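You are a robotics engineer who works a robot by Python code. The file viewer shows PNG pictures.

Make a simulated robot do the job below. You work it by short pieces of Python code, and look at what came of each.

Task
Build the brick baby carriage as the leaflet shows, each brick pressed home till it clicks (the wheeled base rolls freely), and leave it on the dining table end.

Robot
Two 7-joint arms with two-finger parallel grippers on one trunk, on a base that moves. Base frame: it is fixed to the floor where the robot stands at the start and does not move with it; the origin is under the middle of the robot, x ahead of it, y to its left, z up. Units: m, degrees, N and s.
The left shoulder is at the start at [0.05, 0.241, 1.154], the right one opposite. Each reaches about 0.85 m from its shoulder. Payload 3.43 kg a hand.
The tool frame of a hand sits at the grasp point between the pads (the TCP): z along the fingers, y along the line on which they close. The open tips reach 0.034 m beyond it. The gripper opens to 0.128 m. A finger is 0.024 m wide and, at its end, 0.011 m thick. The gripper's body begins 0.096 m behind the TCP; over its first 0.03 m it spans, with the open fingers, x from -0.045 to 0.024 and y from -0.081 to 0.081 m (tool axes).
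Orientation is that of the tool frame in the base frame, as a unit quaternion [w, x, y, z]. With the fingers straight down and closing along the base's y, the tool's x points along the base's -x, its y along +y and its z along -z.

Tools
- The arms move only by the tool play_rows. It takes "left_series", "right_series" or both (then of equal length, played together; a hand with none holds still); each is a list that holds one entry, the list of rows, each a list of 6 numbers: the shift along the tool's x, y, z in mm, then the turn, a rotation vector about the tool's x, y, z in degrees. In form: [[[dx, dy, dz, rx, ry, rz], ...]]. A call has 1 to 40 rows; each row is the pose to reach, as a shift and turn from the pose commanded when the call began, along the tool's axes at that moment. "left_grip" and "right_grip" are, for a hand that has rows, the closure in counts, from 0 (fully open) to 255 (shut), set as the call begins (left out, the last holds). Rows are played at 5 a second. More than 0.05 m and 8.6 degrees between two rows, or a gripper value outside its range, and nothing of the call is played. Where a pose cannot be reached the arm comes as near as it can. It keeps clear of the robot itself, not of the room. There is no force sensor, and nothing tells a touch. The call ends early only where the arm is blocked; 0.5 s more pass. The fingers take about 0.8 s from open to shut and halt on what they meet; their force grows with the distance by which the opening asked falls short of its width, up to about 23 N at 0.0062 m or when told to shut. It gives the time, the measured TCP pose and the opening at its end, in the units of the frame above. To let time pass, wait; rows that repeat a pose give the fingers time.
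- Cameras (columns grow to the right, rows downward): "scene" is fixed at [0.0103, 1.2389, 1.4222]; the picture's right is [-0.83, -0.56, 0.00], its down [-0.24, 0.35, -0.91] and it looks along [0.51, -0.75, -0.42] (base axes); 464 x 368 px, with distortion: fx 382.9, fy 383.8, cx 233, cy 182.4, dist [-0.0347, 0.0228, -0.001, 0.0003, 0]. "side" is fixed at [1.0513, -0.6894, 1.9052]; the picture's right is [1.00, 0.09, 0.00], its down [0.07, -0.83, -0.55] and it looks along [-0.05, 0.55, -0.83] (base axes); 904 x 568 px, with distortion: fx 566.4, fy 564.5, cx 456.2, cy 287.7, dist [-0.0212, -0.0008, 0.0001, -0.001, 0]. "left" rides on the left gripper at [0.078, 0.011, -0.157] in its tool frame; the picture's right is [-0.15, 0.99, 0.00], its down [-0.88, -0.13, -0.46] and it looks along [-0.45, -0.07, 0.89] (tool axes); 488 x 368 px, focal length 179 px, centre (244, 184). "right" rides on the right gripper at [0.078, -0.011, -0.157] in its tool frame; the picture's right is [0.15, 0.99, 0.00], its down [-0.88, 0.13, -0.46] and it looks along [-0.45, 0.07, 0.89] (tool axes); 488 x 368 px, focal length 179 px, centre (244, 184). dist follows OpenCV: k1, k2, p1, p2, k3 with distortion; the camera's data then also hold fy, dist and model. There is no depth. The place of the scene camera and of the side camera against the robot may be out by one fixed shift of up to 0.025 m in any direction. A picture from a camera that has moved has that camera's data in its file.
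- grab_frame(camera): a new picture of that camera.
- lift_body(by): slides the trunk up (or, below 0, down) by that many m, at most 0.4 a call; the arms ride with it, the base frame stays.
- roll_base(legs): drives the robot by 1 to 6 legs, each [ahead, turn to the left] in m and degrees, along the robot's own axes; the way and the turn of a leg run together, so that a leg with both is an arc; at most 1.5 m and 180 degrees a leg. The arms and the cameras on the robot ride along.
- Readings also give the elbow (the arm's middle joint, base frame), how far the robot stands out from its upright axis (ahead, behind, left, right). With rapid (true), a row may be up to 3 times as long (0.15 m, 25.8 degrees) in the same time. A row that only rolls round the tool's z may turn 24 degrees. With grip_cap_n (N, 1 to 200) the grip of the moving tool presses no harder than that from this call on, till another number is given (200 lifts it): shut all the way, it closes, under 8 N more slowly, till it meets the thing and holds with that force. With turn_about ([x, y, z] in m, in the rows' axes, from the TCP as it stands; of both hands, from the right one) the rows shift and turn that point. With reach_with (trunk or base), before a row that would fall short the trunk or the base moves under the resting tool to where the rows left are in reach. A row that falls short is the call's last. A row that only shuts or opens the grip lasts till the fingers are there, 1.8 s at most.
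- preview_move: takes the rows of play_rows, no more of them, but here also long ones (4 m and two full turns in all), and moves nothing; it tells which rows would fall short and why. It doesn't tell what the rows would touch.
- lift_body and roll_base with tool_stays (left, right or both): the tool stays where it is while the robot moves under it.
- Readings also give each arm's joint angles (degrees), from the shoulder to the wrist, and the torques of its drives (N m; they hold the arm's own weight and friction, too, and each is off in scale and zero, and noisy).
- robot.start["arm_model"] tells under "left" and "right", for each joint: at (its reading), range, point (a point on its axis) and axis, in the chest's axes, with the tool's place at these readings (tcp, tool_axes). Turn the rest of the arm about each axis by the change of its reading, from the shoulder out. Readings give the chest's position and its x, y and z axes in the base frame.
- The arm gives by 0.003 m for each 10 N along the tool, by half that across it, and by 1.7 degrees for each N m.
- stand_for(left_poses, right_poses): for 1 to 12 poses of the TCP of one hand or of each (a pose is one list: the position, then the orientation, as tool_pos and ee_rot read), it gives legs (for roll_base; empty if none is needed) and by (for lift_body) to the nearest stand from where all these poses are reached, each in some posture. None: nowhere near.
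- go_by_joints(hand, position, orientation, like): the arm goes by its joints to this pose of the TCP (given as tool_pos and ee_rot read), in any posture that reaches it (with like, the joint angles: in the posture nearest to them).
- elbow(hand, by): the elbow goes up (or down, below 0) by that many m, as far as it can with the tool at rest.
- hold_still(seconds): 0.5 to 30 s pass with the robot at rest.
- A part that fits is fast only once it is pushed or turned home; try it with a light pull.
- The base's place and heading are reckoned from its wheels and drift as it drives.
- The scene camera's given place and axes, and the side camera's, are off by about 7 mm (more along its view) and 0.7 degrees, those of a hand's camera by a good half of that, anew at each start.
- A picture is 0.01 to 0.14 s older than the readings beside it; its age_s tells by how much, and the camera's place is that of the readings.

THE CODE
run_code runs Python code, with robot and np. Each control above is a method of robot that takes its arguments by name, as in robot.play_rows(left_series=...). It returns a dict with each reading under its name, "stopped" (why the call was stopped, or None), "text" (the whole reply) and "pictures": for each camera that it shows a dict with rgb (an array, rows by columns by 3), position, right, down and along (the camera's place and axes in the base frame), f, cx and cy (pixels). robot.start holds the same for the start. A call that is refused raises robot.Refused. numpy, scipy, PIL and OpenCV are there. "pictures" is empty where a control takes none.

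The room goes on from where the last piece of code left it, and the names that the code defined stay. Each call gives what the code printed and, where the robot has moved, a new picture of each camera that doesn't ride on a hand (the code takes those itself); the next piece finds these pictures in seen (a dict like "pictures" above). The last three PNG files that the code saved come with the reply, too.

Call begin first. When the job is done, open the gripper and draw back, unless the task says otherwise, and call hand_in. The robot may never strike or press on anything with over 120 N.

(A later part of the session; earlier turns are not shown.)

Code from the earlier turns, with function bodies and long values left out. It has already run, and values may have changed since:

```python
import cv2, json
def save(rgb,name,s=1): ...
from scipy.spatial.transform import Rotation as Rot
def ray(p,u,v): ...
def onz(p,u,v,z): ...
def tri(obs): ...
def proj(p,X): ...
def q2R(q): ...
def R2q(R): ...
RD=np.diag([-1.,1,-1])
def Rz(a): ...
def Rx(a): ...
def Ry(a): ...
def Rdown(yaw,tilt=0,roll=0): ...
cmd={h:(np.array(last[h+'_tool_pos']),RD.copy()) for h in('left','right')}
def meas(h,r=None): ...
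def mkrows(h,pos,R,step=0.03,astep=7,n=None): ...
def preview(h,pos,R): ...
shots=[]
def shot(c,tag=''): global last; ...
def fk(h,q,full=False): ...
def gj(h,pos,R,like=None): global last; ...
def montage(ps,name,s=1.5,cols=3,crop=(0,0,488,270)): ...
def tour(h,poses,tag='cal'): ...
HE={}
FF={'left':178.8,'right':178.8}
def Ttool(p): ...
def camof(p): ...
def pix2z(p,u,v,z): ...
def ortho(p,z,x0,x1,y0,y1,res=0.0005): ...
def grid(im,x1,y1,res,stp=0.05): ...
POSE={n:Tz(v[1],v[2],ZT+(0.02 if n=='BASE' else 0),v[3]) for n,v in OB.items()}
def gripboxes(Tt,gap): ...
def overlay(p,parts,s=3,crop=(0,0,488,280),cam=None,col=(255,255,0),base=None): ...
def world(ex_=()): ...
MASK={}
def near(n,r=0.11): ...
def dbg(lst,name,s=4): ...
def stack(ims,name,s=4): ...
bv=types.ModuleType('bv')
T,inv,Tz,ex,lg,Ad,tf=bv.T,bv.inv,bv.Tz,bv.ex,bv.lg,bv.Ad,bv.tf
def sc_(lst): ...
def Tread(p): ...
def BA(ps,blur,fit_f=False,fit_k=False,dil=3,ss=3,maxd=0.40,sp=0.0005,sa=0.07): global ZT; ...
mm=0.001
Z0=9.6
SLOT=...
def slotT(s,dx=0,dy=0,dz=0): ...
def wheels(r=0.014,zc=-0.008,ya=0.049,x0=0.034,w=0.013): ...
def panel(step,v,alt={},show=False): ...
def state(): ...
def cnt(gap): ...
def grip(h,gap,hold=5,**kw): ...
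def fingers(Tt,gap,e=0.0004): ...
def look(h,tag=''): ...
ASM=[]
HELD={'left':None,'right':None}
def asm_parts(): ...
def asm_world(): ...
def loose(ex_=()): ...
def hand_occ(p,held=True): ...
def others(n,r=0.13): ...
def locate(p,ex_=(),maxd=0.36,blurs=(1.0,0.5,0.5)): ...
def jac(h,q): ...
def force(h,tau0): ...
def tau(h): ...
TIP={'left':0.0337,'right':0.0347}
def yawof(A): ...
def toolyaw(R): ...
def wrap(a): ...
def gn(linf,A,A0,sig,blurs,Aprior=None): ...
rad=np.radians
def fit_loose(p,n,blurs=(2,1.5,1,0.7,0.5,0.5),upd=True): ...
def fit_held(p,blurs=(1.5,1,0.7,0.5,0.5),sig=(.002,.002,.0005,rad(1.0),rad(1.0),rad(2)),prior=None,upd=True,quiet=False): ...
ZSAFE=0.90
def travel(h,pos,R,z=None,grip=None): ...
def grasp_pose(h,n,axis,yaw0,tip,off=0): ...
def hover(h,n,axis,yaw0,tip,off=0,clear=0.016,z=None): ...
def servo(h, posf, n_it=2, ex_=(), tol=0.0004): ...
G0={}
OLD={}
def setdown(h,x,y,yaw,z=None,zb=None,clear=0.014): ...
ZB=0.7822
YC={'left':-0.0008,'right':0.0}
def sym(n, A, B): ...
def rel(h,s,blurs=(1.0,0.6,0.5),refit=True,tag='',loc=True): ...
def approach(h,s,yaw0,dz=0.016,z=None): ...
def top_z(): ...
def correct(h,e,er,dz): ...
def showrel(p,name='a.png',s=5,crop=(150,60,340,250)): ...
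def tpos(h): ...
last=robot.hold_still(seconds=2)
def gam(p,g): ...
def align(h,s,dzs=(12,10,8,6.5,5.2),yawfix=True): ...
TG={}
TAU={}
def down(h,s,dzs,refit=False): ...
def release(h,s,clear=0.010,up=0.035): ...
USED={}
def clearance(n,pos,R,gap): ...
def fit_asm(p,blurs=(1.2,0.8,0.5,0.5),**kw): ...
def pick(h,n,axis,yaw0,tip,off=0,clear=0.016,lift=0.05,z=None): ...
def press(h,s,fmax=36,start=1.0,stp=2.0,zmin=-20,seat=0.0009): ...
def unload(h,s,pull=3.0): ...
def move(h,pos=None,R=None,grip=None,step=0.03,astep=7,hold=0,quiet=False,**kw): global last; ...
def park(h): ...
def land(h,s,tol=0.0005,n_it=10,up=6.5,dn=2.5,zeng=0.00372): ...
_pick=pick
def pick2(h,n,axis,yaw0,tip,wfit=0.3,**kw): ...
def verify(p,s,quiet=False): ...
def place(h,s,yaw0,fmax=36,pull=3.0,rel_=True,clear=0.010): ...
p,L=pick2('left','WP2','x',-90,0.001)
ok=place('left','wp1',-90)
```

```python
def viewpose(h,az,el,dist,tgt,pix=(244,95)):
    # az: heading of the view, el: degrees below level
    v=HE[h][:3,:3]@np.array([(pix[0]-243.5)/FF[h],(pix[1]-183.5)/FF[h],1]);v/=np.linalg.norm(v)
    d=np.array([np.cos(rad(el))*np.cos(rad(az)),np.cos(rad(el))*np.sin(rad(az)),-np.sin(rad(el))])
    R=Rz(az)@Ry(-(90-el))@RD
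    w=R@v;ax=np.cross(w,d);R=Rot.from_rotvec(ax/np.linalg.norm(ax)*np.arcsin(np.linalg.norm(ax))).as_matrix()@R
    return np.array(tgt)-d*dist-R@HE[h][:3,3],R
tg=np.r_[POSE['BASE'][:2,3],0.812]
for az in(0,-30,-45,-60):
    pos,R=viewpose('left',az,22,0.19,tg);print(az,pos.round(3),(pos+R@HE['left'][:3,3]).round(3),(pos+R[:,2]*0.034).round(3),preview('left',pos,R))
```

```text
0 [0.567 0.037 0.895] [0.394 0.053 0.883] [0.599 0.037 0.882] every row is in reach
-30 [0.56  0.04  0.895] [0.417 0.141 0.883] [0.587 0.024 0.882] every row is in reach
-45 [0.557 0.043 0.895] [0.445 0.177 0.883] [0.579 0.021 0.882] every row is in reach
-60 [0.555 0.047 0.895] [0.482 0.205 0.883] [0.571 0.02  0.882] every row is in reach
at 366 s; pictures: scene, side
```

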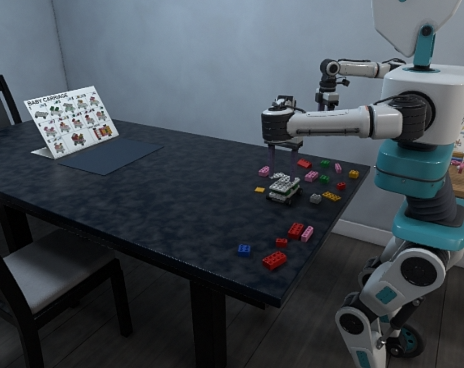

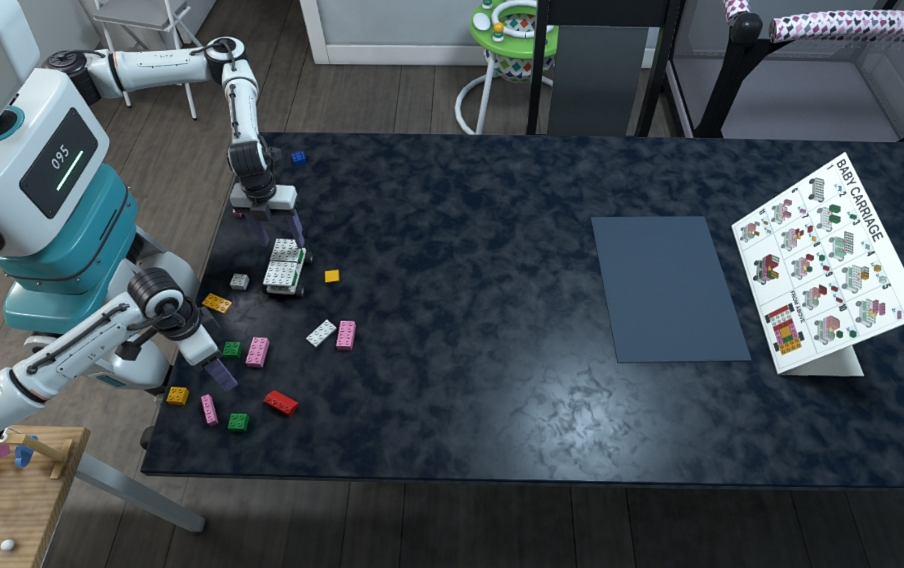

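```python
def crop_at(p,X,r,s):
    u,v=bv.cproj(camof(p),X)[0];c=(max(0,int(u-r[0])),max(0,int(v-r[1])),min(488,int(u+r[0])),min(368,int(v+r[1])))
    raw=cv2.resize(np.ascontiguousarray(p['rgb'][c[1]:c[3],c[0]:c[2]]),None,fx=s,fy=s,interpolation=cv2.INTER_CUBIC)
    return raw,overlay(p,asm_world(),s,c)
def inspect(h,az,el,dist,z,name='a.png',r=(90,55),s=5,stay=False,pix=(244,95)):
    tg=np.r_[POSE['BASE'][:2,3],z];pos,R=viewpose(h,az,el,dist,tg,pix)
    assert pos[2]+R[2,2]*0.034-0.02>top_z() or np.linalg.norm((pos+R[:,2]*0.034)[:2]-tg[:2])>0.11,'tips too low'
    travel(h,pos,R,z=max(pos[2]+0.03,top_z()+0.09));move(h,hold=2,quiet=True)
    p=look(h,'inspect');locate(p)
    save(np.hstack(crop_at(p,tg,r,s)),name);return p
p=inspect('left',-25,22,0.18,0.812);print(last['left_joint angles'])
```

```text
[41.4, 40.2, -82.7, 128.7, -17.3, -63.9, 74.8]
at 372 s; pictures: scene, side, a.png
```

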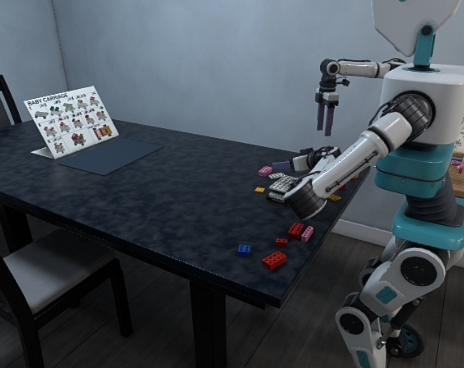

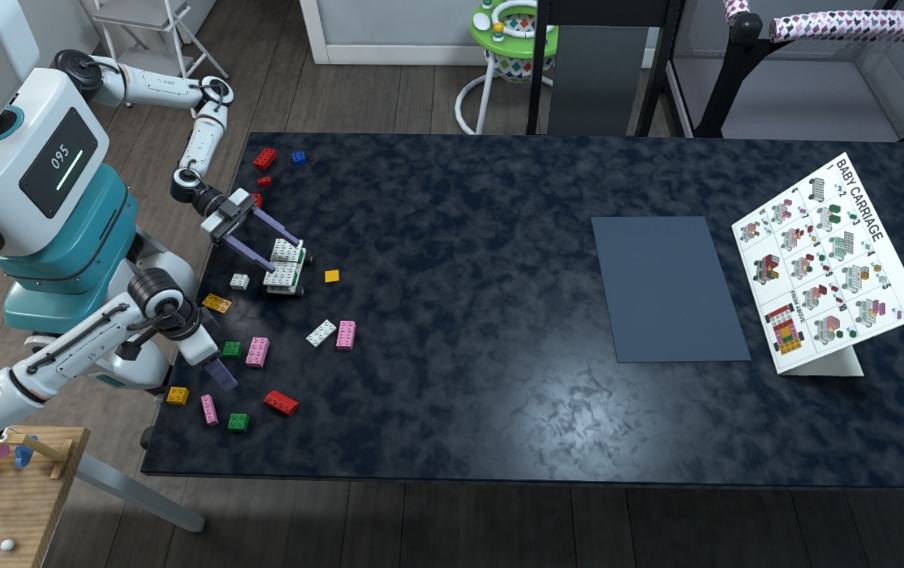

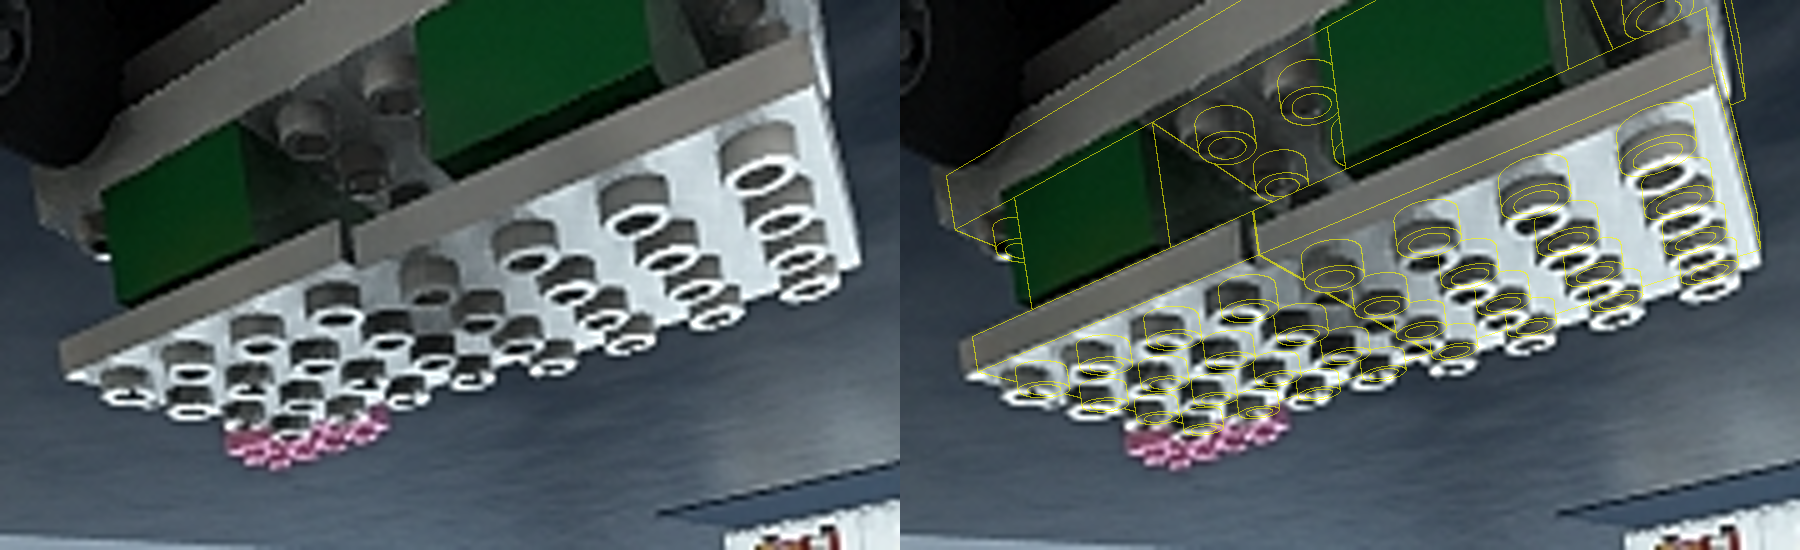

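```python
print(last['left_elbow'])
def fit_part(p,s,sig=(.002,.002,.004,rad(1),rad(1),rad(1)),starts=(0,0.003),ctxT={}):
    h=p['cam'];A0=POSE['BASE']@slotT(s);k=SLOT[s][0]
    ctx=[(('w',4,8),POSE['BASE'])]+[(SLOT[t][0],ctxT.get(t,POSE['BASE']@slotT(t))) for t in ASM if t!=s];best=None
    for dz in starts:
        f=lambda A,b:[bv.lin(p['rgb'],h,camof(p),A,[(k,np.eye(4))],hand_occ(p),MASK[h],blur=b,ss=3,ctx=ctx)]
        A,L=gn(f,A0@Tz(0,0,dz,0),A0,sig,(1.5,1.0,0.8,0.5,0.5,0.5))
        if L is not None and(best is None or L['r2']>best[1]['r2']): best=(A,L)
    if best is None: print(s,'unseen');return None
    A,L=best
    print(' %s off seat'%s,((A[:3,3]-A0[:3,3])*1000).round(1),'rot',Rot.from_matrix(A[:3,:3]@A0[:3,:3].T).as_rotvec(degrees=True).round(1),'r2 %.2f n %d sd'%(L['r2'],L['n']),(L['cov'][:3]*1000).round(2))
    return A
def upright(p,X,r,s,ov=True):
    a,b=crop_at(p,X,r,s);return np.vstack([a[::-1,::-1],b[::-1,::-1]]) if ov else a[::-1,::-1]
occ=[(('box',0.034,0.067,0.015),POSE['BASE']@Tz(0,0,0.0288,0))]
La=fit_asm(p,(2,1.5,1,0.7,0.5,0.5),parts=asm_parts()[:3],ctx=occ,sig=(.004,.004,.002,rad(.3),rad(.3),rad(2)));print(La['moved'],La['dz'],La['r2'])
A1=fit_part(p,'wp1');A2=fit_part(p,'wp2',ctxT={'wp1':A1})
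q=dict(p);q['rgb']=(255*(p['rgb']/255.)**0.65).astype(np.uint8)
save(upright(q,np.r_[POSE['BASE'][:2,3],0.803],(100,62),7),'a.png')
```

```text
[0.3332, 0.4268, 0.9841]
[-3.65528717 -0.46545204  0.6239014 ] -0.001273698717185856 0.509978678912242
 wp1 off seat [-0.1  1.1  4.4] rot [-0.8 -3.3 -0.9] r2 0.78 n 4108 sd [0.12 0.03 0.05]
 wp2 off seat [-1.1 -0.5  3.2] rot [-0.6 -3.4 -1. ] r2 0.82 n 2218 sd [0.18 0.14 0.07]
at 372 s; pictures: a.png
```

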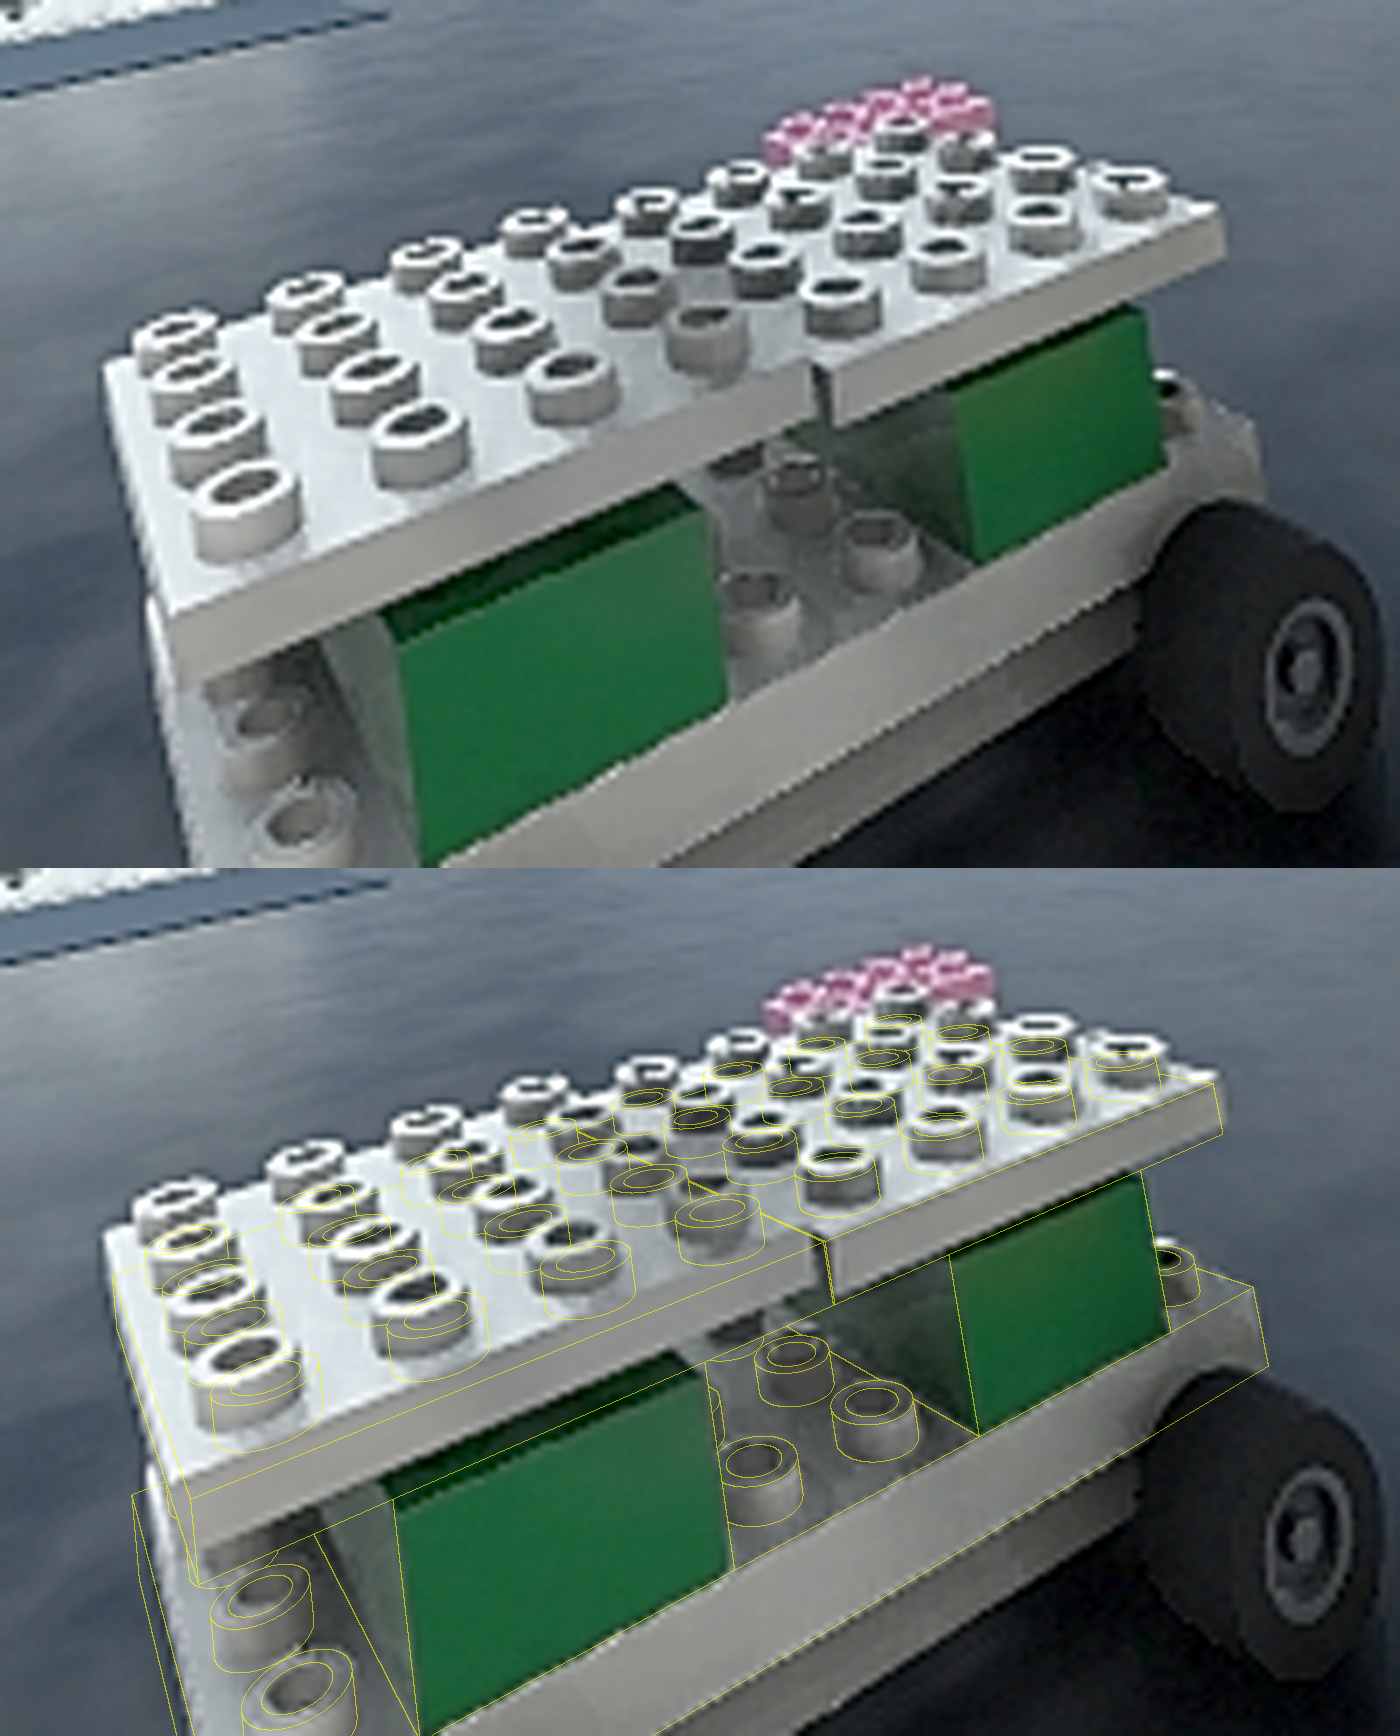

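```python
pI=p
POSE['BASE']=Tz(0.57,0.0526,ZB,-179.5);p['T']=Tread(p)
def under():
    o=[(('box',0.030,0.064,0.011),POSE['BASE']@Tz(0,0,-0.0125,0))]
    for sx in(1,-1):
        for sy in(1,-1):
            for a in(0,45): o.append((('box',0.007,0.0125,0.025),POSE['BASE']@T(Rx(a),[sx*0.041,sy*0.049,-0.008])@T(None,[0,0,-0.0125])))
    return o
def fit_free(p,parts,A0,occ=(),ctx=(),sig=(.003,.003,.003,rad(2),rad(2),rad(2)),blurs=(2,1.5,1,1,0.7,0.5,0.5,0.5),A=None):
    h=p['cam']
    f=lambda A,b:[bv.lin(p['rgb'],h,camof(p),A,parts,list(occ)+hand_occ(p),MASK[h],blur=b,ss=3,ctx=ctx,dbg=True,dil=1)]
    return gn(f,A0 if A is None else A,A0,sig,blurs)
def pr(n,A,A0,L): print(n,((A[:3,3]-A0[:3,3])*1000).round(1),Rot.from_matrix(A[:3,:3]@A0[:3,:3].T).as_rotvec(degrees=True).round(1),'r2 %.2f'%L['r2'])
B0=POSE['BASE'].copy()
W={}
for s in('wp1','wp2'):
    A0=B0@slotT(s);o='wp2' if s=='wp1' else 'wp1'
    A,L=fit_free(p,[(SLOT[s][0],np.eye(4))],A0,occ=[(('box',.034,.032,.014),B0@slotT(o))]+[(('box',.034,.066,.028),B0)],A=A0@Tz(0,0,0.002,0));pr(s,A,A0,L);W[s]=A
A,L=fit_free(p,asm_parts()[:3],B0,occ=under()+[(SLOT[s][0],W[s]) for s in W],sig=(.002,.002,.001,rad(.3),rad(.3),rad(1)));pr('base',A,B0,L)
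stack([L['dbg'][::-1,::-1]],'b.png',3)
for s in W: pr(s+' rel',W[s],A@slotT(s),L)
```

```text
wp1 [-2.6  0.2  3.7] [-0.1 -0.1  0.1] r2 0.82
wp2 [-2.5 -1.4  1.7] [ 0.2 -0.3  0. ] r2 0.82
base [-1.5 -1.4 -0.3] [ 0.2 -0.4  0.2] r2 0.52
wp1 rel [-0.8  1.7  3.9] [-0.3  0.2 -0.1] r2 0.52
wp2 rel [-0.9  0.2  2. ] [-0.   0.1 -0.2] r2 0.52
at 372 s; pictures: b.png
```

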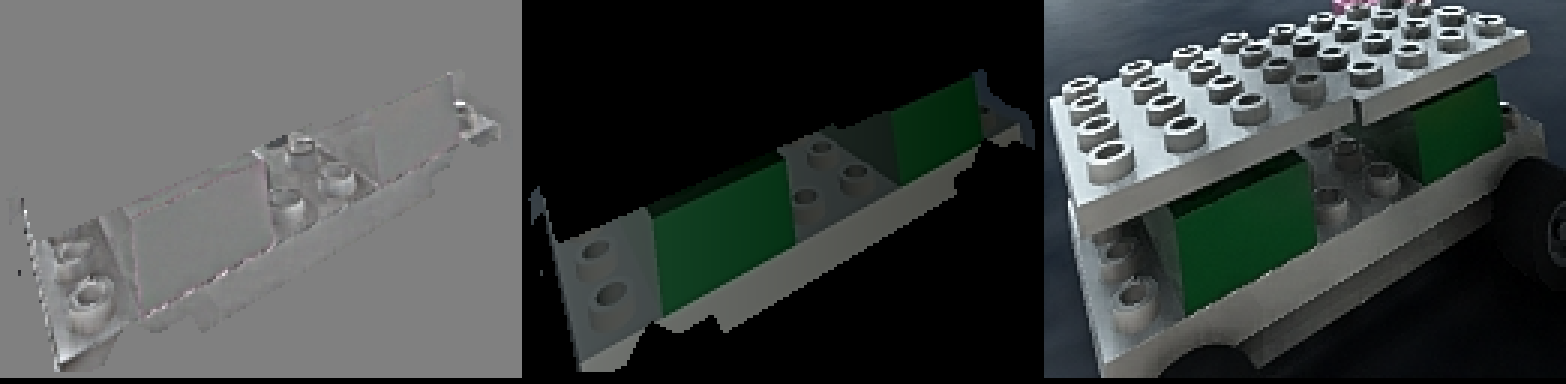

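```python
def finger_press(h,s,yaw0,off=(0,0),gap=0.003,fmax=45,ztop=None,parts=None,occ=None,z=None,stp=2.0,extra=2):
    k=SLOT[s][0];hh=bv.dims(k)[2]+(0 if k[0]=='t' else 0.004)
    def target():
        X=tf(POSE['BASE'],[(SLOT[s][1]+off[0])*mm,(SLOT[s][2]+off[1])*mm,(SLOT[s][3]+Z0)*mm+hh])
        y=yaw0+((yawof(POSE['BASE'])-yaw0+45)%90-45);R=Rdown(y);return X+[0,0,TIP[h]]-R[:,1]*YC[h],R
    pos,R=target();travel(h,pos+[0,0,0.02],R,z=z or max(ZSAFE,top_z()+0.07),grip=cnt(gap))
    move(h,pos+[0,0,0.012],quiet=True,hold=2,step=0.004)
    p=look(h);locate(p);Tl=p['T'].copy();La=fit_asm(p,(2,1.2,0.8,0.5),parts=parts,ctx=occ);pos,R=target();bias=cmd[h][0]-p['T'][:3,3];bias[2]=cmd[h][0][2]-Tl[2,3]
    tg=pos+bias;move(h,tg+[0,0,0.006],quiet=True,hold=2,step=0.003);t0=tau(h);zs=[];dz=2.0;n_after=None;out=[]
    while dz>-30:
        move(h,tg+[0,0,dz*mm],quiet=True,hold=2,step=0.002);F=force(h,t0)
        p=look(h);zr=(Tread(p)[2,3]-pos[2])*1000;locate(p,blurs=(1.0,0.5));zv=(p['T'][2,3]-pos[2])*1000
        out.append('%.0f:%.0fN z%.1f/%.1f'%(dz,F[2],zr,zv));zs.append(zr)
        if n_after is None and len(zs)>2 and zs[-2]-zs[-1]>1.0 and F[2]>5: n_after=extra
        elif n_after is not None: n_after-=1
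        if F[2]>fmax or n_after==0: break
        dz-=stp
    print(' press',s,'(cmd: force, height read/seen)',' | '.join(out))
    move(h,tg+[0,0,0.0],quiet=True,step=0.003,hold=1);move(h,tg+[0,0,0.03],quiet=True,step=0.006,hold=1)
    p=look(h);locate(p);La=fit_asm(p,(2,1.2,0.8,0.5),parts=parts,ctx=occ);print(' base moved',La['moved'].round(1),'r2 %.2f'%La['r2'],'dz %.1f'%(La['dz']*1000))
    return p
POSE['BASE']=Tz(0.57,0.0522,ZB,-179.5)
move('left',cmd['left'][0]+[0,0,0.05],quiet=True)
move('left',[0.57,0.05,0.945],Rdown(-90),quiet=True);print(last['left_joint angles'],last['left_elbow'])
ASM.remove('wp1');POSE['WP2']=POSE['BASE']@slotT('wp1',0,-1.7,4.0)
p=finger_press('left','wp2',-90)
```

```text
[88.9, 20.5, -86.1, 93.1, 89.3, -93.7, -17.1] [0.4645, 0.3301, 1.1595]
 press wp2 (cmd: force, height read/seen) 2:0N z2.6/2.0 | 0:4N z2.3/1.7 | -2:6N z2.2/1.7 | -4:11N z2.7/1.9 | -6:14N z2.7/1.9 | -8:18N z2.3/1.7 | -10:22N z1.5/1.4 | -12:23N z0.3/0.0 | -14:26N z0.3/-0.0 | -16:29N z0.5/-0.0
 base moved [-0.4 -0.8 -0.1] r2 0.89 dz 0.2
at 392 s; pictures: scene, side
```

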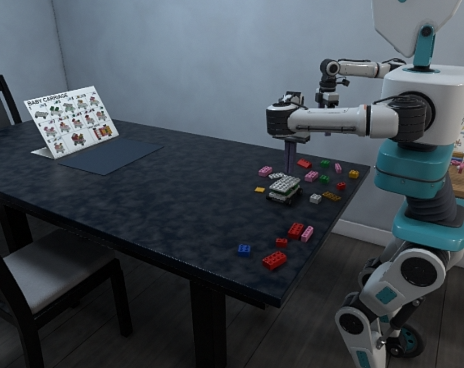

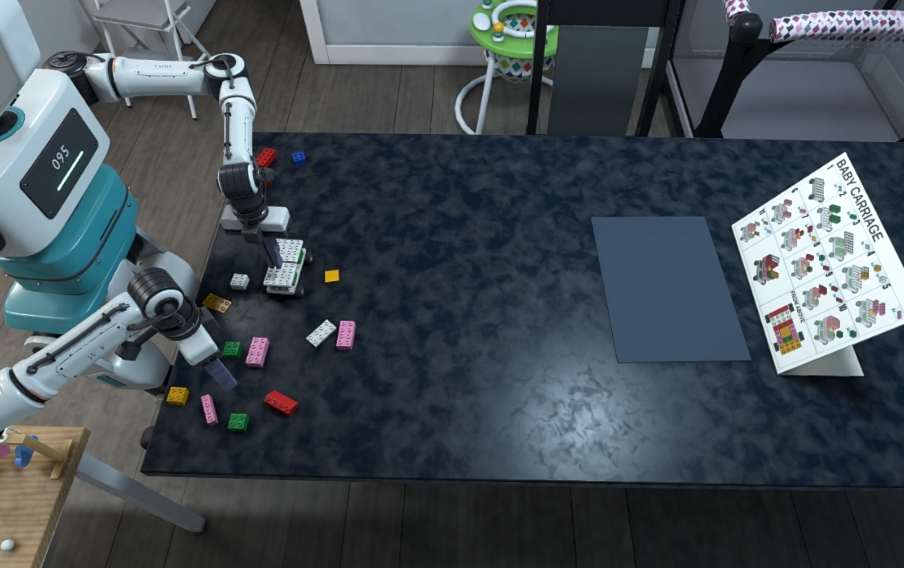

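```python
_clear=clearance
clearance=lambda *a:(0.05,'skipped')
POSE['WP2']=POSE['BASE']@slotT('wp1',0,-1.7,4.0)
try: p,L=pick2('left','WP2','x',-90,0.001,wfit=0.7,lift=0.012,z=0.89)
finally: clearance=_clear
align('left','wp1',(10,8,6));p,e,ok=land('left','wp1');showrel(p,s=4)
```

```text
fit WP2 shift [-0.6 -0.2] dyaw 0.3 r2 0.82 n 2485
 finger clearance 50.0 mm to skipped
 fit WP2 shift [0.1 0. ] dyaw -0.0 r2 0.76 n 2639
 at grasp, off by [-1.4 -0.3  1.5]
 gap 62.9 expected in tool [-0.1 -0.8 33.2]
 held WP2 in tool [-0.3 -0.8 33.3] change [ 0.01  0.25 -0.11] [ 0.04  0.17 -0.2 ] r2 0.75 n 3135 sd [0.04 0.08 0.15] [0.17 0.19 0.07]
 use [-0.25 -0.8  33.25]
a err [ 0.73  2.64 17.42] rot [-0.06 -0.18  0.98] | base moved [ 0.2 -0.1 -0.5] dz 0.4 [-0. -0.] r2 0.94 
a10.0 err [-0.63 -0.61  9.46] rot [ 0.01 -0.07 -0.11] | base moved [ 0.2 -0.3  0.1] dz -0.1 [-0. -0.] r2 0.93 
a 8.0 err [-0.71 -0.4   7.29] rot [ 0.13 -0.11 -0.09] | base moved [-0.2  0.  -0. ] dz -0.0 [0.1 0. ] r2 0.93 
a 6.0 err [0.09 0.   5.23] rot [ 0.15 -0.07 -0.1 ] | base moved [ 0.1  0.  -0. ] dz -0.0 [0.1 0. ] r2 0.93 
land F [-1.  1.  4.] err [-0.04 -0.17  3.29] rot [0.16 0.05 0.03] | base moved [-0.  -0.7 -0.1] dz 0.2 [0.2 0.1] r2 0.93
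at 407 s; pictures: scene, side, a.png
```

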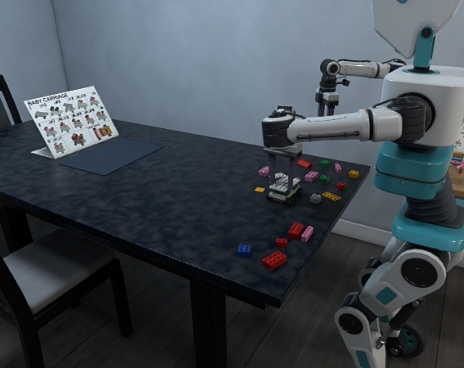

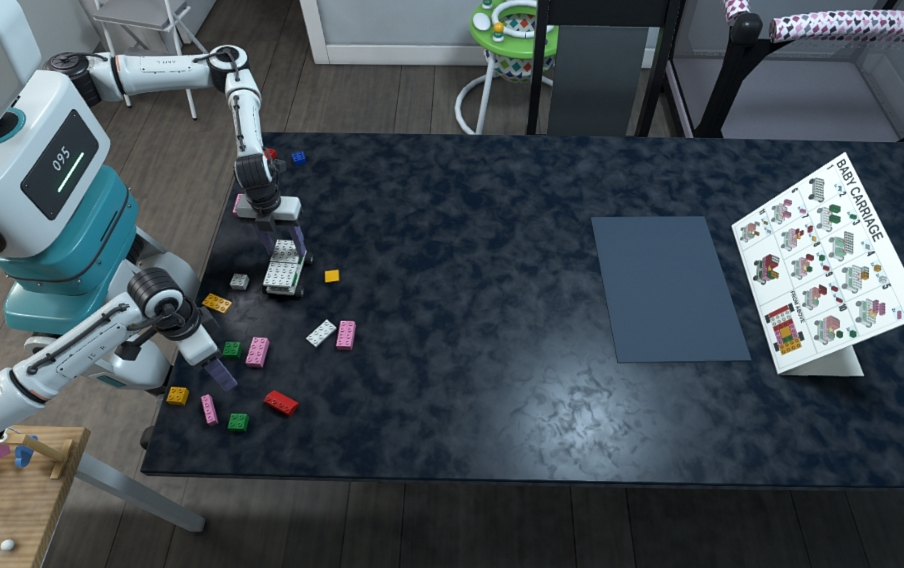

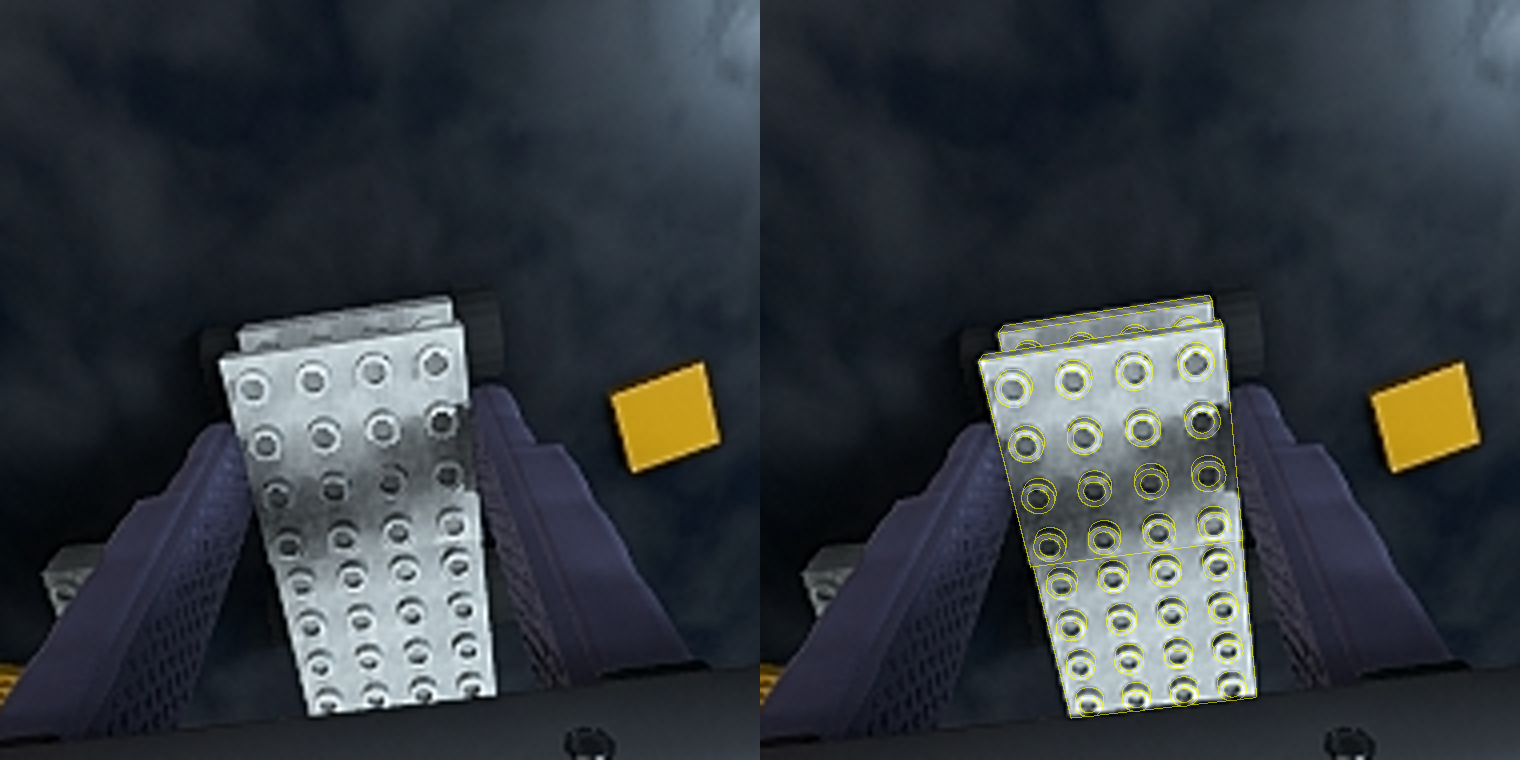

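```python
def start_release(h,s,dzs=(0,-2,-4),back=1.8,clear=0.010):
    p,e,er=down(h,s,dzs);n=HELD[h][0]
    move(h,TG[h]+[0,0,e[2]-0.001],quiet=True,step=0.003,hold=1)
    move(h,grip=cnt(last[h+'_finger_gap']+clear),hold=7,quiet=True)
    HELD[h]=None;USED[s]=n;move(h,cmd[h][0]+[0,0,0.025],step=0.008,hold=1,quiet=True)
    return e
def home(h,s,yaw0,**kw):
    occ=[(('box',)+tuple(np.array(bv.dims(SLOT[s][0]))+[.001,.001,.008]),POSE['BASE']@slotT(s))]
    parts=[(('w',4,8),np.eye(4))]+[(SLOT[t][0],slotT(t)) for t in ASM if t!=s]
    if s not in ASM: ASM.append(s)
    return finger_press(h,s,yaw0,parts=parts,occ=occ,z=cmd[h][0][2] if np.linalg.norm(cmd[h][0][:2]-POSE['BASE'][:2,3])<0.07 else None,**kw)
start_release('left','wp1');p=home('left','wp1',-90)
p=inspect('left',-25,22,0.18,0.812)
def gshow(p,z,name='a.png',r=(100,62),s=7,ov=False):
    q=dict(p);q['rgb']=(255*(p['rgb']/255.)**0.65).astype(np.uint8);save(np.ascontiguousarray(upright(q,np.r_[POSE['BASE'][:2,3],z],r,s,ov)),name)
gshow(p,0.803)
```

```text
d  0.0 F [-1.  1.  6.] err [-0.05 -0.1   3.25] rot [ 0.16 -0.01  0.05] | base moved [0.1 0.4 0. ] dz -0.1 [0.2 0.1] r2 0.94 
d -2.0 F [-2.  1. 10.] err [-0.06 -0.14  3.05] rot [ 0.14 -0.09  0.05] | base moved [-0.   0.1 -0.1] dz 0.0 [0.2 0. ] r2 0.94 
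d -4.0 F [-1.  1. 14.] err [-0.04 -0.2   2.79] rot [ 0.02 -0.16  0.03] | base moved [ 0.2 -0.7  0.1] dz -0.0 [0.2 0. ] r2 0.93 
 press wp1 (cmd: force, height read/seen) 2:0N z3.2/3.2 | 0:3N z3.1/3.0 | -2:9N z2.3/2.9 | -4:12N z2.3/2.9 | -6:16N z2.2/2.7 | -8:16N z0.6/0.1 | -10:18N z0.5/0.0 | -12:24N z0.4/-0.0
 base moved [-0.1 -1.1  0. ] r2 0.98 dz -0.3
at 433 s; pictures: scene, side, a.png
```

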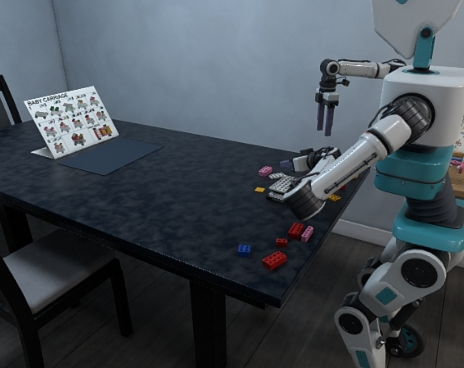

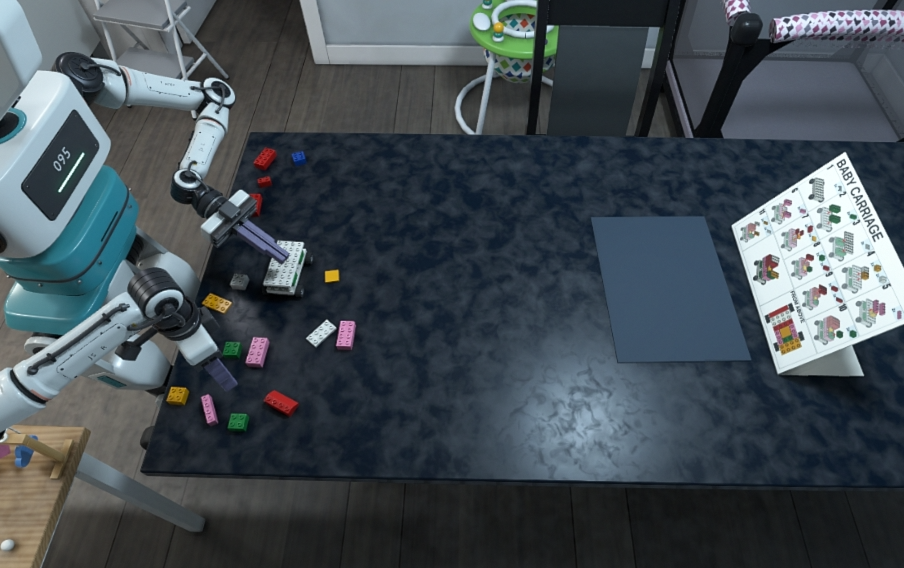

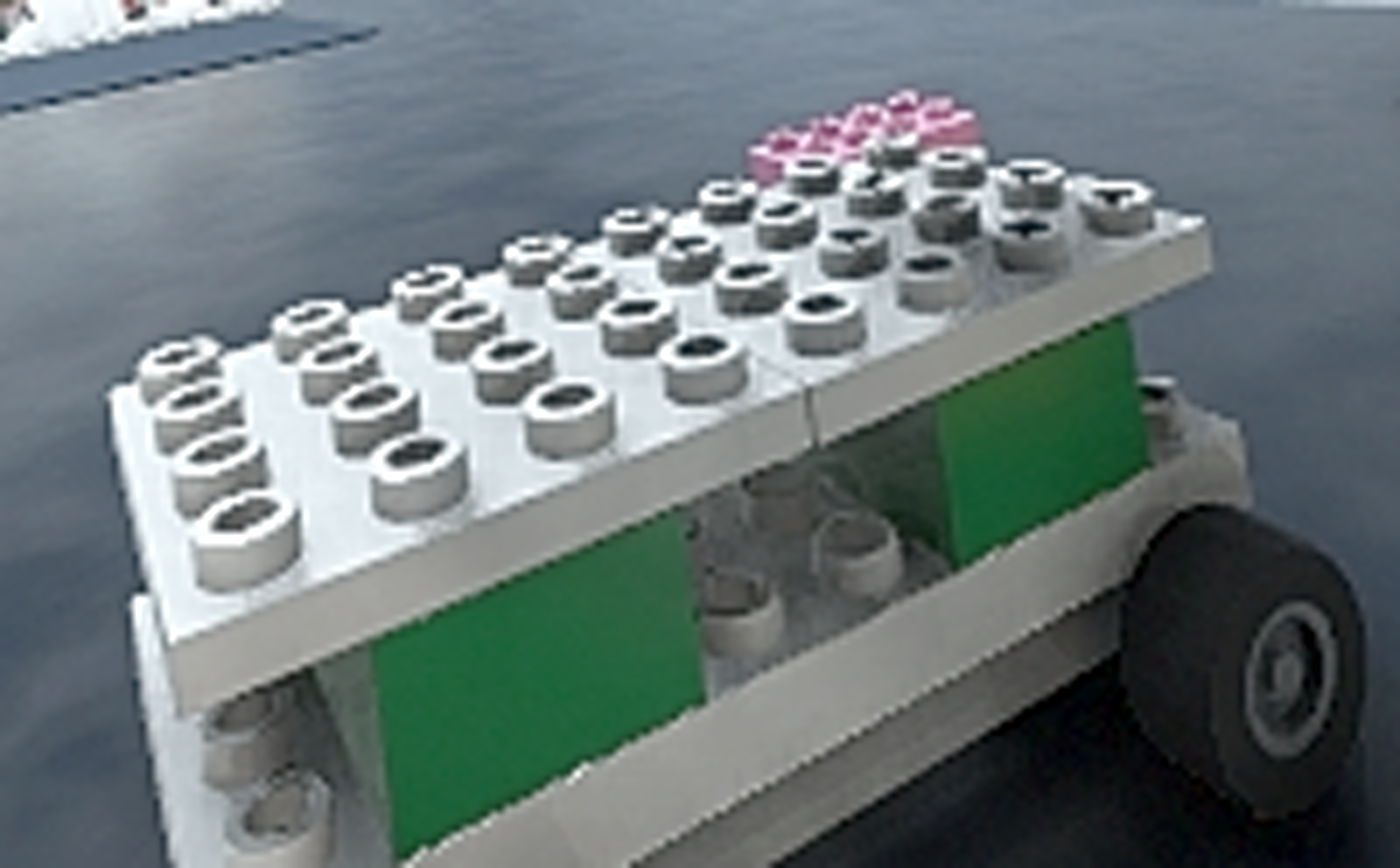

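```python
def uninspect(h):
    move(h,cmd[h][0]+[0,0,0.05],quiet=True)
    move(h,[0.56,0.30 if h=='left' else -0.22,max(0.96,cmd[h][0][2])],Rdown(-45 if h=='left' else 45),quiet=True);park(h)
uninspect('left')
def place(h,s,yaw0,fmax=30,clear=0.010,check=True,off=(0,0),fpress=26,yawp=None):
    approach(h,s,yaw0);align(h,s,(10,8,6));p,e,ok=land(h,s)
    if not ok: showrel(p,'a.png',s=4);print('NOT LANDED');return False
    return finish(h,s,yaw0,fmax,clear,check,off,fpress,yawp)
def finish(h,s,yaw0,fmax=30,clear=0.010,check=True,off=(0,0),fpress=26,yawp=None):
    p,e,ok=press(h,s,fmax=fmax);print('SEATED',ok)
    if not ok:
        showrel(p,'a.png',s=4);move(h,TG[h]+[0,0,0.002],quiet=True,step=0.003,hold=1);return False
    unload(h,s,0);p=release(h,s,clear,up=0.03);showrel(p,'a.png',s=4)
    if check: finger_press(h,s,yawp if yawp is not None else yaw0,off=off,fmax=fpress,stp=3.0,z=cmd[h][0][2])
    return True
p,L=pick2('right','W22','x',90,0.007)
ok=place('right','w22',90,fpress=18)
```

```text
fit W22 shift [-0.4 -0.4] dyaw -0.3 r2 0.89 n 743
 finger clearance 27.1 mm to BASE
 fit W22 shift [ 0.2 -0. ] dyaw -0.0 r2 0.87 n 816
 at grasp, off by [-0.5  0.6 -1.1]
 gap 30.4 expected in tool [-0.6  1.  43.3]
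 held W22 in tool [-0.9  1.  43.2] change [-0.04  0.32  0.11] [-0.14 -0.03 -0.04] r2 0.82 n 830 sd [0.12 0.11 0.26] [0.25 0.27 0.21]
 use [-0.68  0.96 43.3 ]
a err [ 0.6  -1.74 16.67] rot [0.84 0.01 0.14] | base moved [-0.5  0.4 -0.2] dz -0.5 [ 0.4 -0.1] r2 0.89 
a10.0 err [-0.63  0.79 10.23] rot [ 0.7  -0.22  0.18] | base moved [ 0.5 -0.1 -0. ] dz 0.0 [ 0.1 -0.1] r2 0.89 
a 8.0 err [0.85 0.49 8.06] rot [ 0.6  -0.04  0.14] | base moved [ 0.1  0.1 -0. ] dz 0.1 [ 0.3 -0.1] r2 0.90 
a 6.0 err [-0.06 -0.09  6.97] rot [ 0.75 -0.08  0.17] | base moved [-0.6 -0.1  0.1] dz -0.5 [ 0.  -0.1] r2 0.90 
land F [-0. -0.  5.] err [-0.01  0.18  4.06] rot [ 0.58 -0.17  0.13] | base moved [ 0.2  0.5 -0. ] dz -0.3 [ 0.4 -0.1] r2 0.90 
d  1.0 F [-1. -0.  9.] err [0.   0.18 4.01] rot [ 0.59 -0.17  0.15] | base moved [ 0.1 -0.1 -0. ] dz -0.1 [ 0.4 -0.1] r2 0.89 
d -1.0 F [-1. -1. 14.] err [-0.01  0.15  4.03] rot [ 0.6  -0.21  0.19] | base moved [ 0.4  0.6 -0. ] dz 0.3 [ 0.3 -0.1] r2 0.89 
d -3.0 F [-0. -0. 19.] err [0.01 0.05 3.61] rot [ 0.6  -0.39  0.26] | base moved [ 0.   0.2 -0. ] dz 0.5 [ 0.2 -0.2] r2 0.89 
d -5.0 F [ 0.  0. 12.] err [ 0.01 -0.67  0.26] rot [ 1.05 -0.35  0.16] | base moved [-0.1  0.1 -0. ] dz -0.0 [ 0.2 -0.1] r2 0.89 
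d -7.0 F [-2.  1. 15.] err [ 0.07 -0.69 -0.12] rot [ 1.2  -0.28  0.18] | base moved [-0.5  0.8  0. ] dz -0.5 [ 0.2 -0.1] r2 0.89 
SEATED True
 released; base moved [ 0.8 -1.5  0.1] r2 0.87 at [0.5707 0.0509] yaw 179.6
 press w22 (cmd: force, height read/seen) 2:0N z2.4/2.2 | -1:2N z-0.5/0.2 | -4:9N z-0.6/0.2 | -7:15N z-0.6/0.1 | -10:24N z-1.1/-0.1
 base moved [ 0.1 -0.4 -0. ] r2 0.89 dz 0.7
at 478 s; pictures: scene, side, a.png
```

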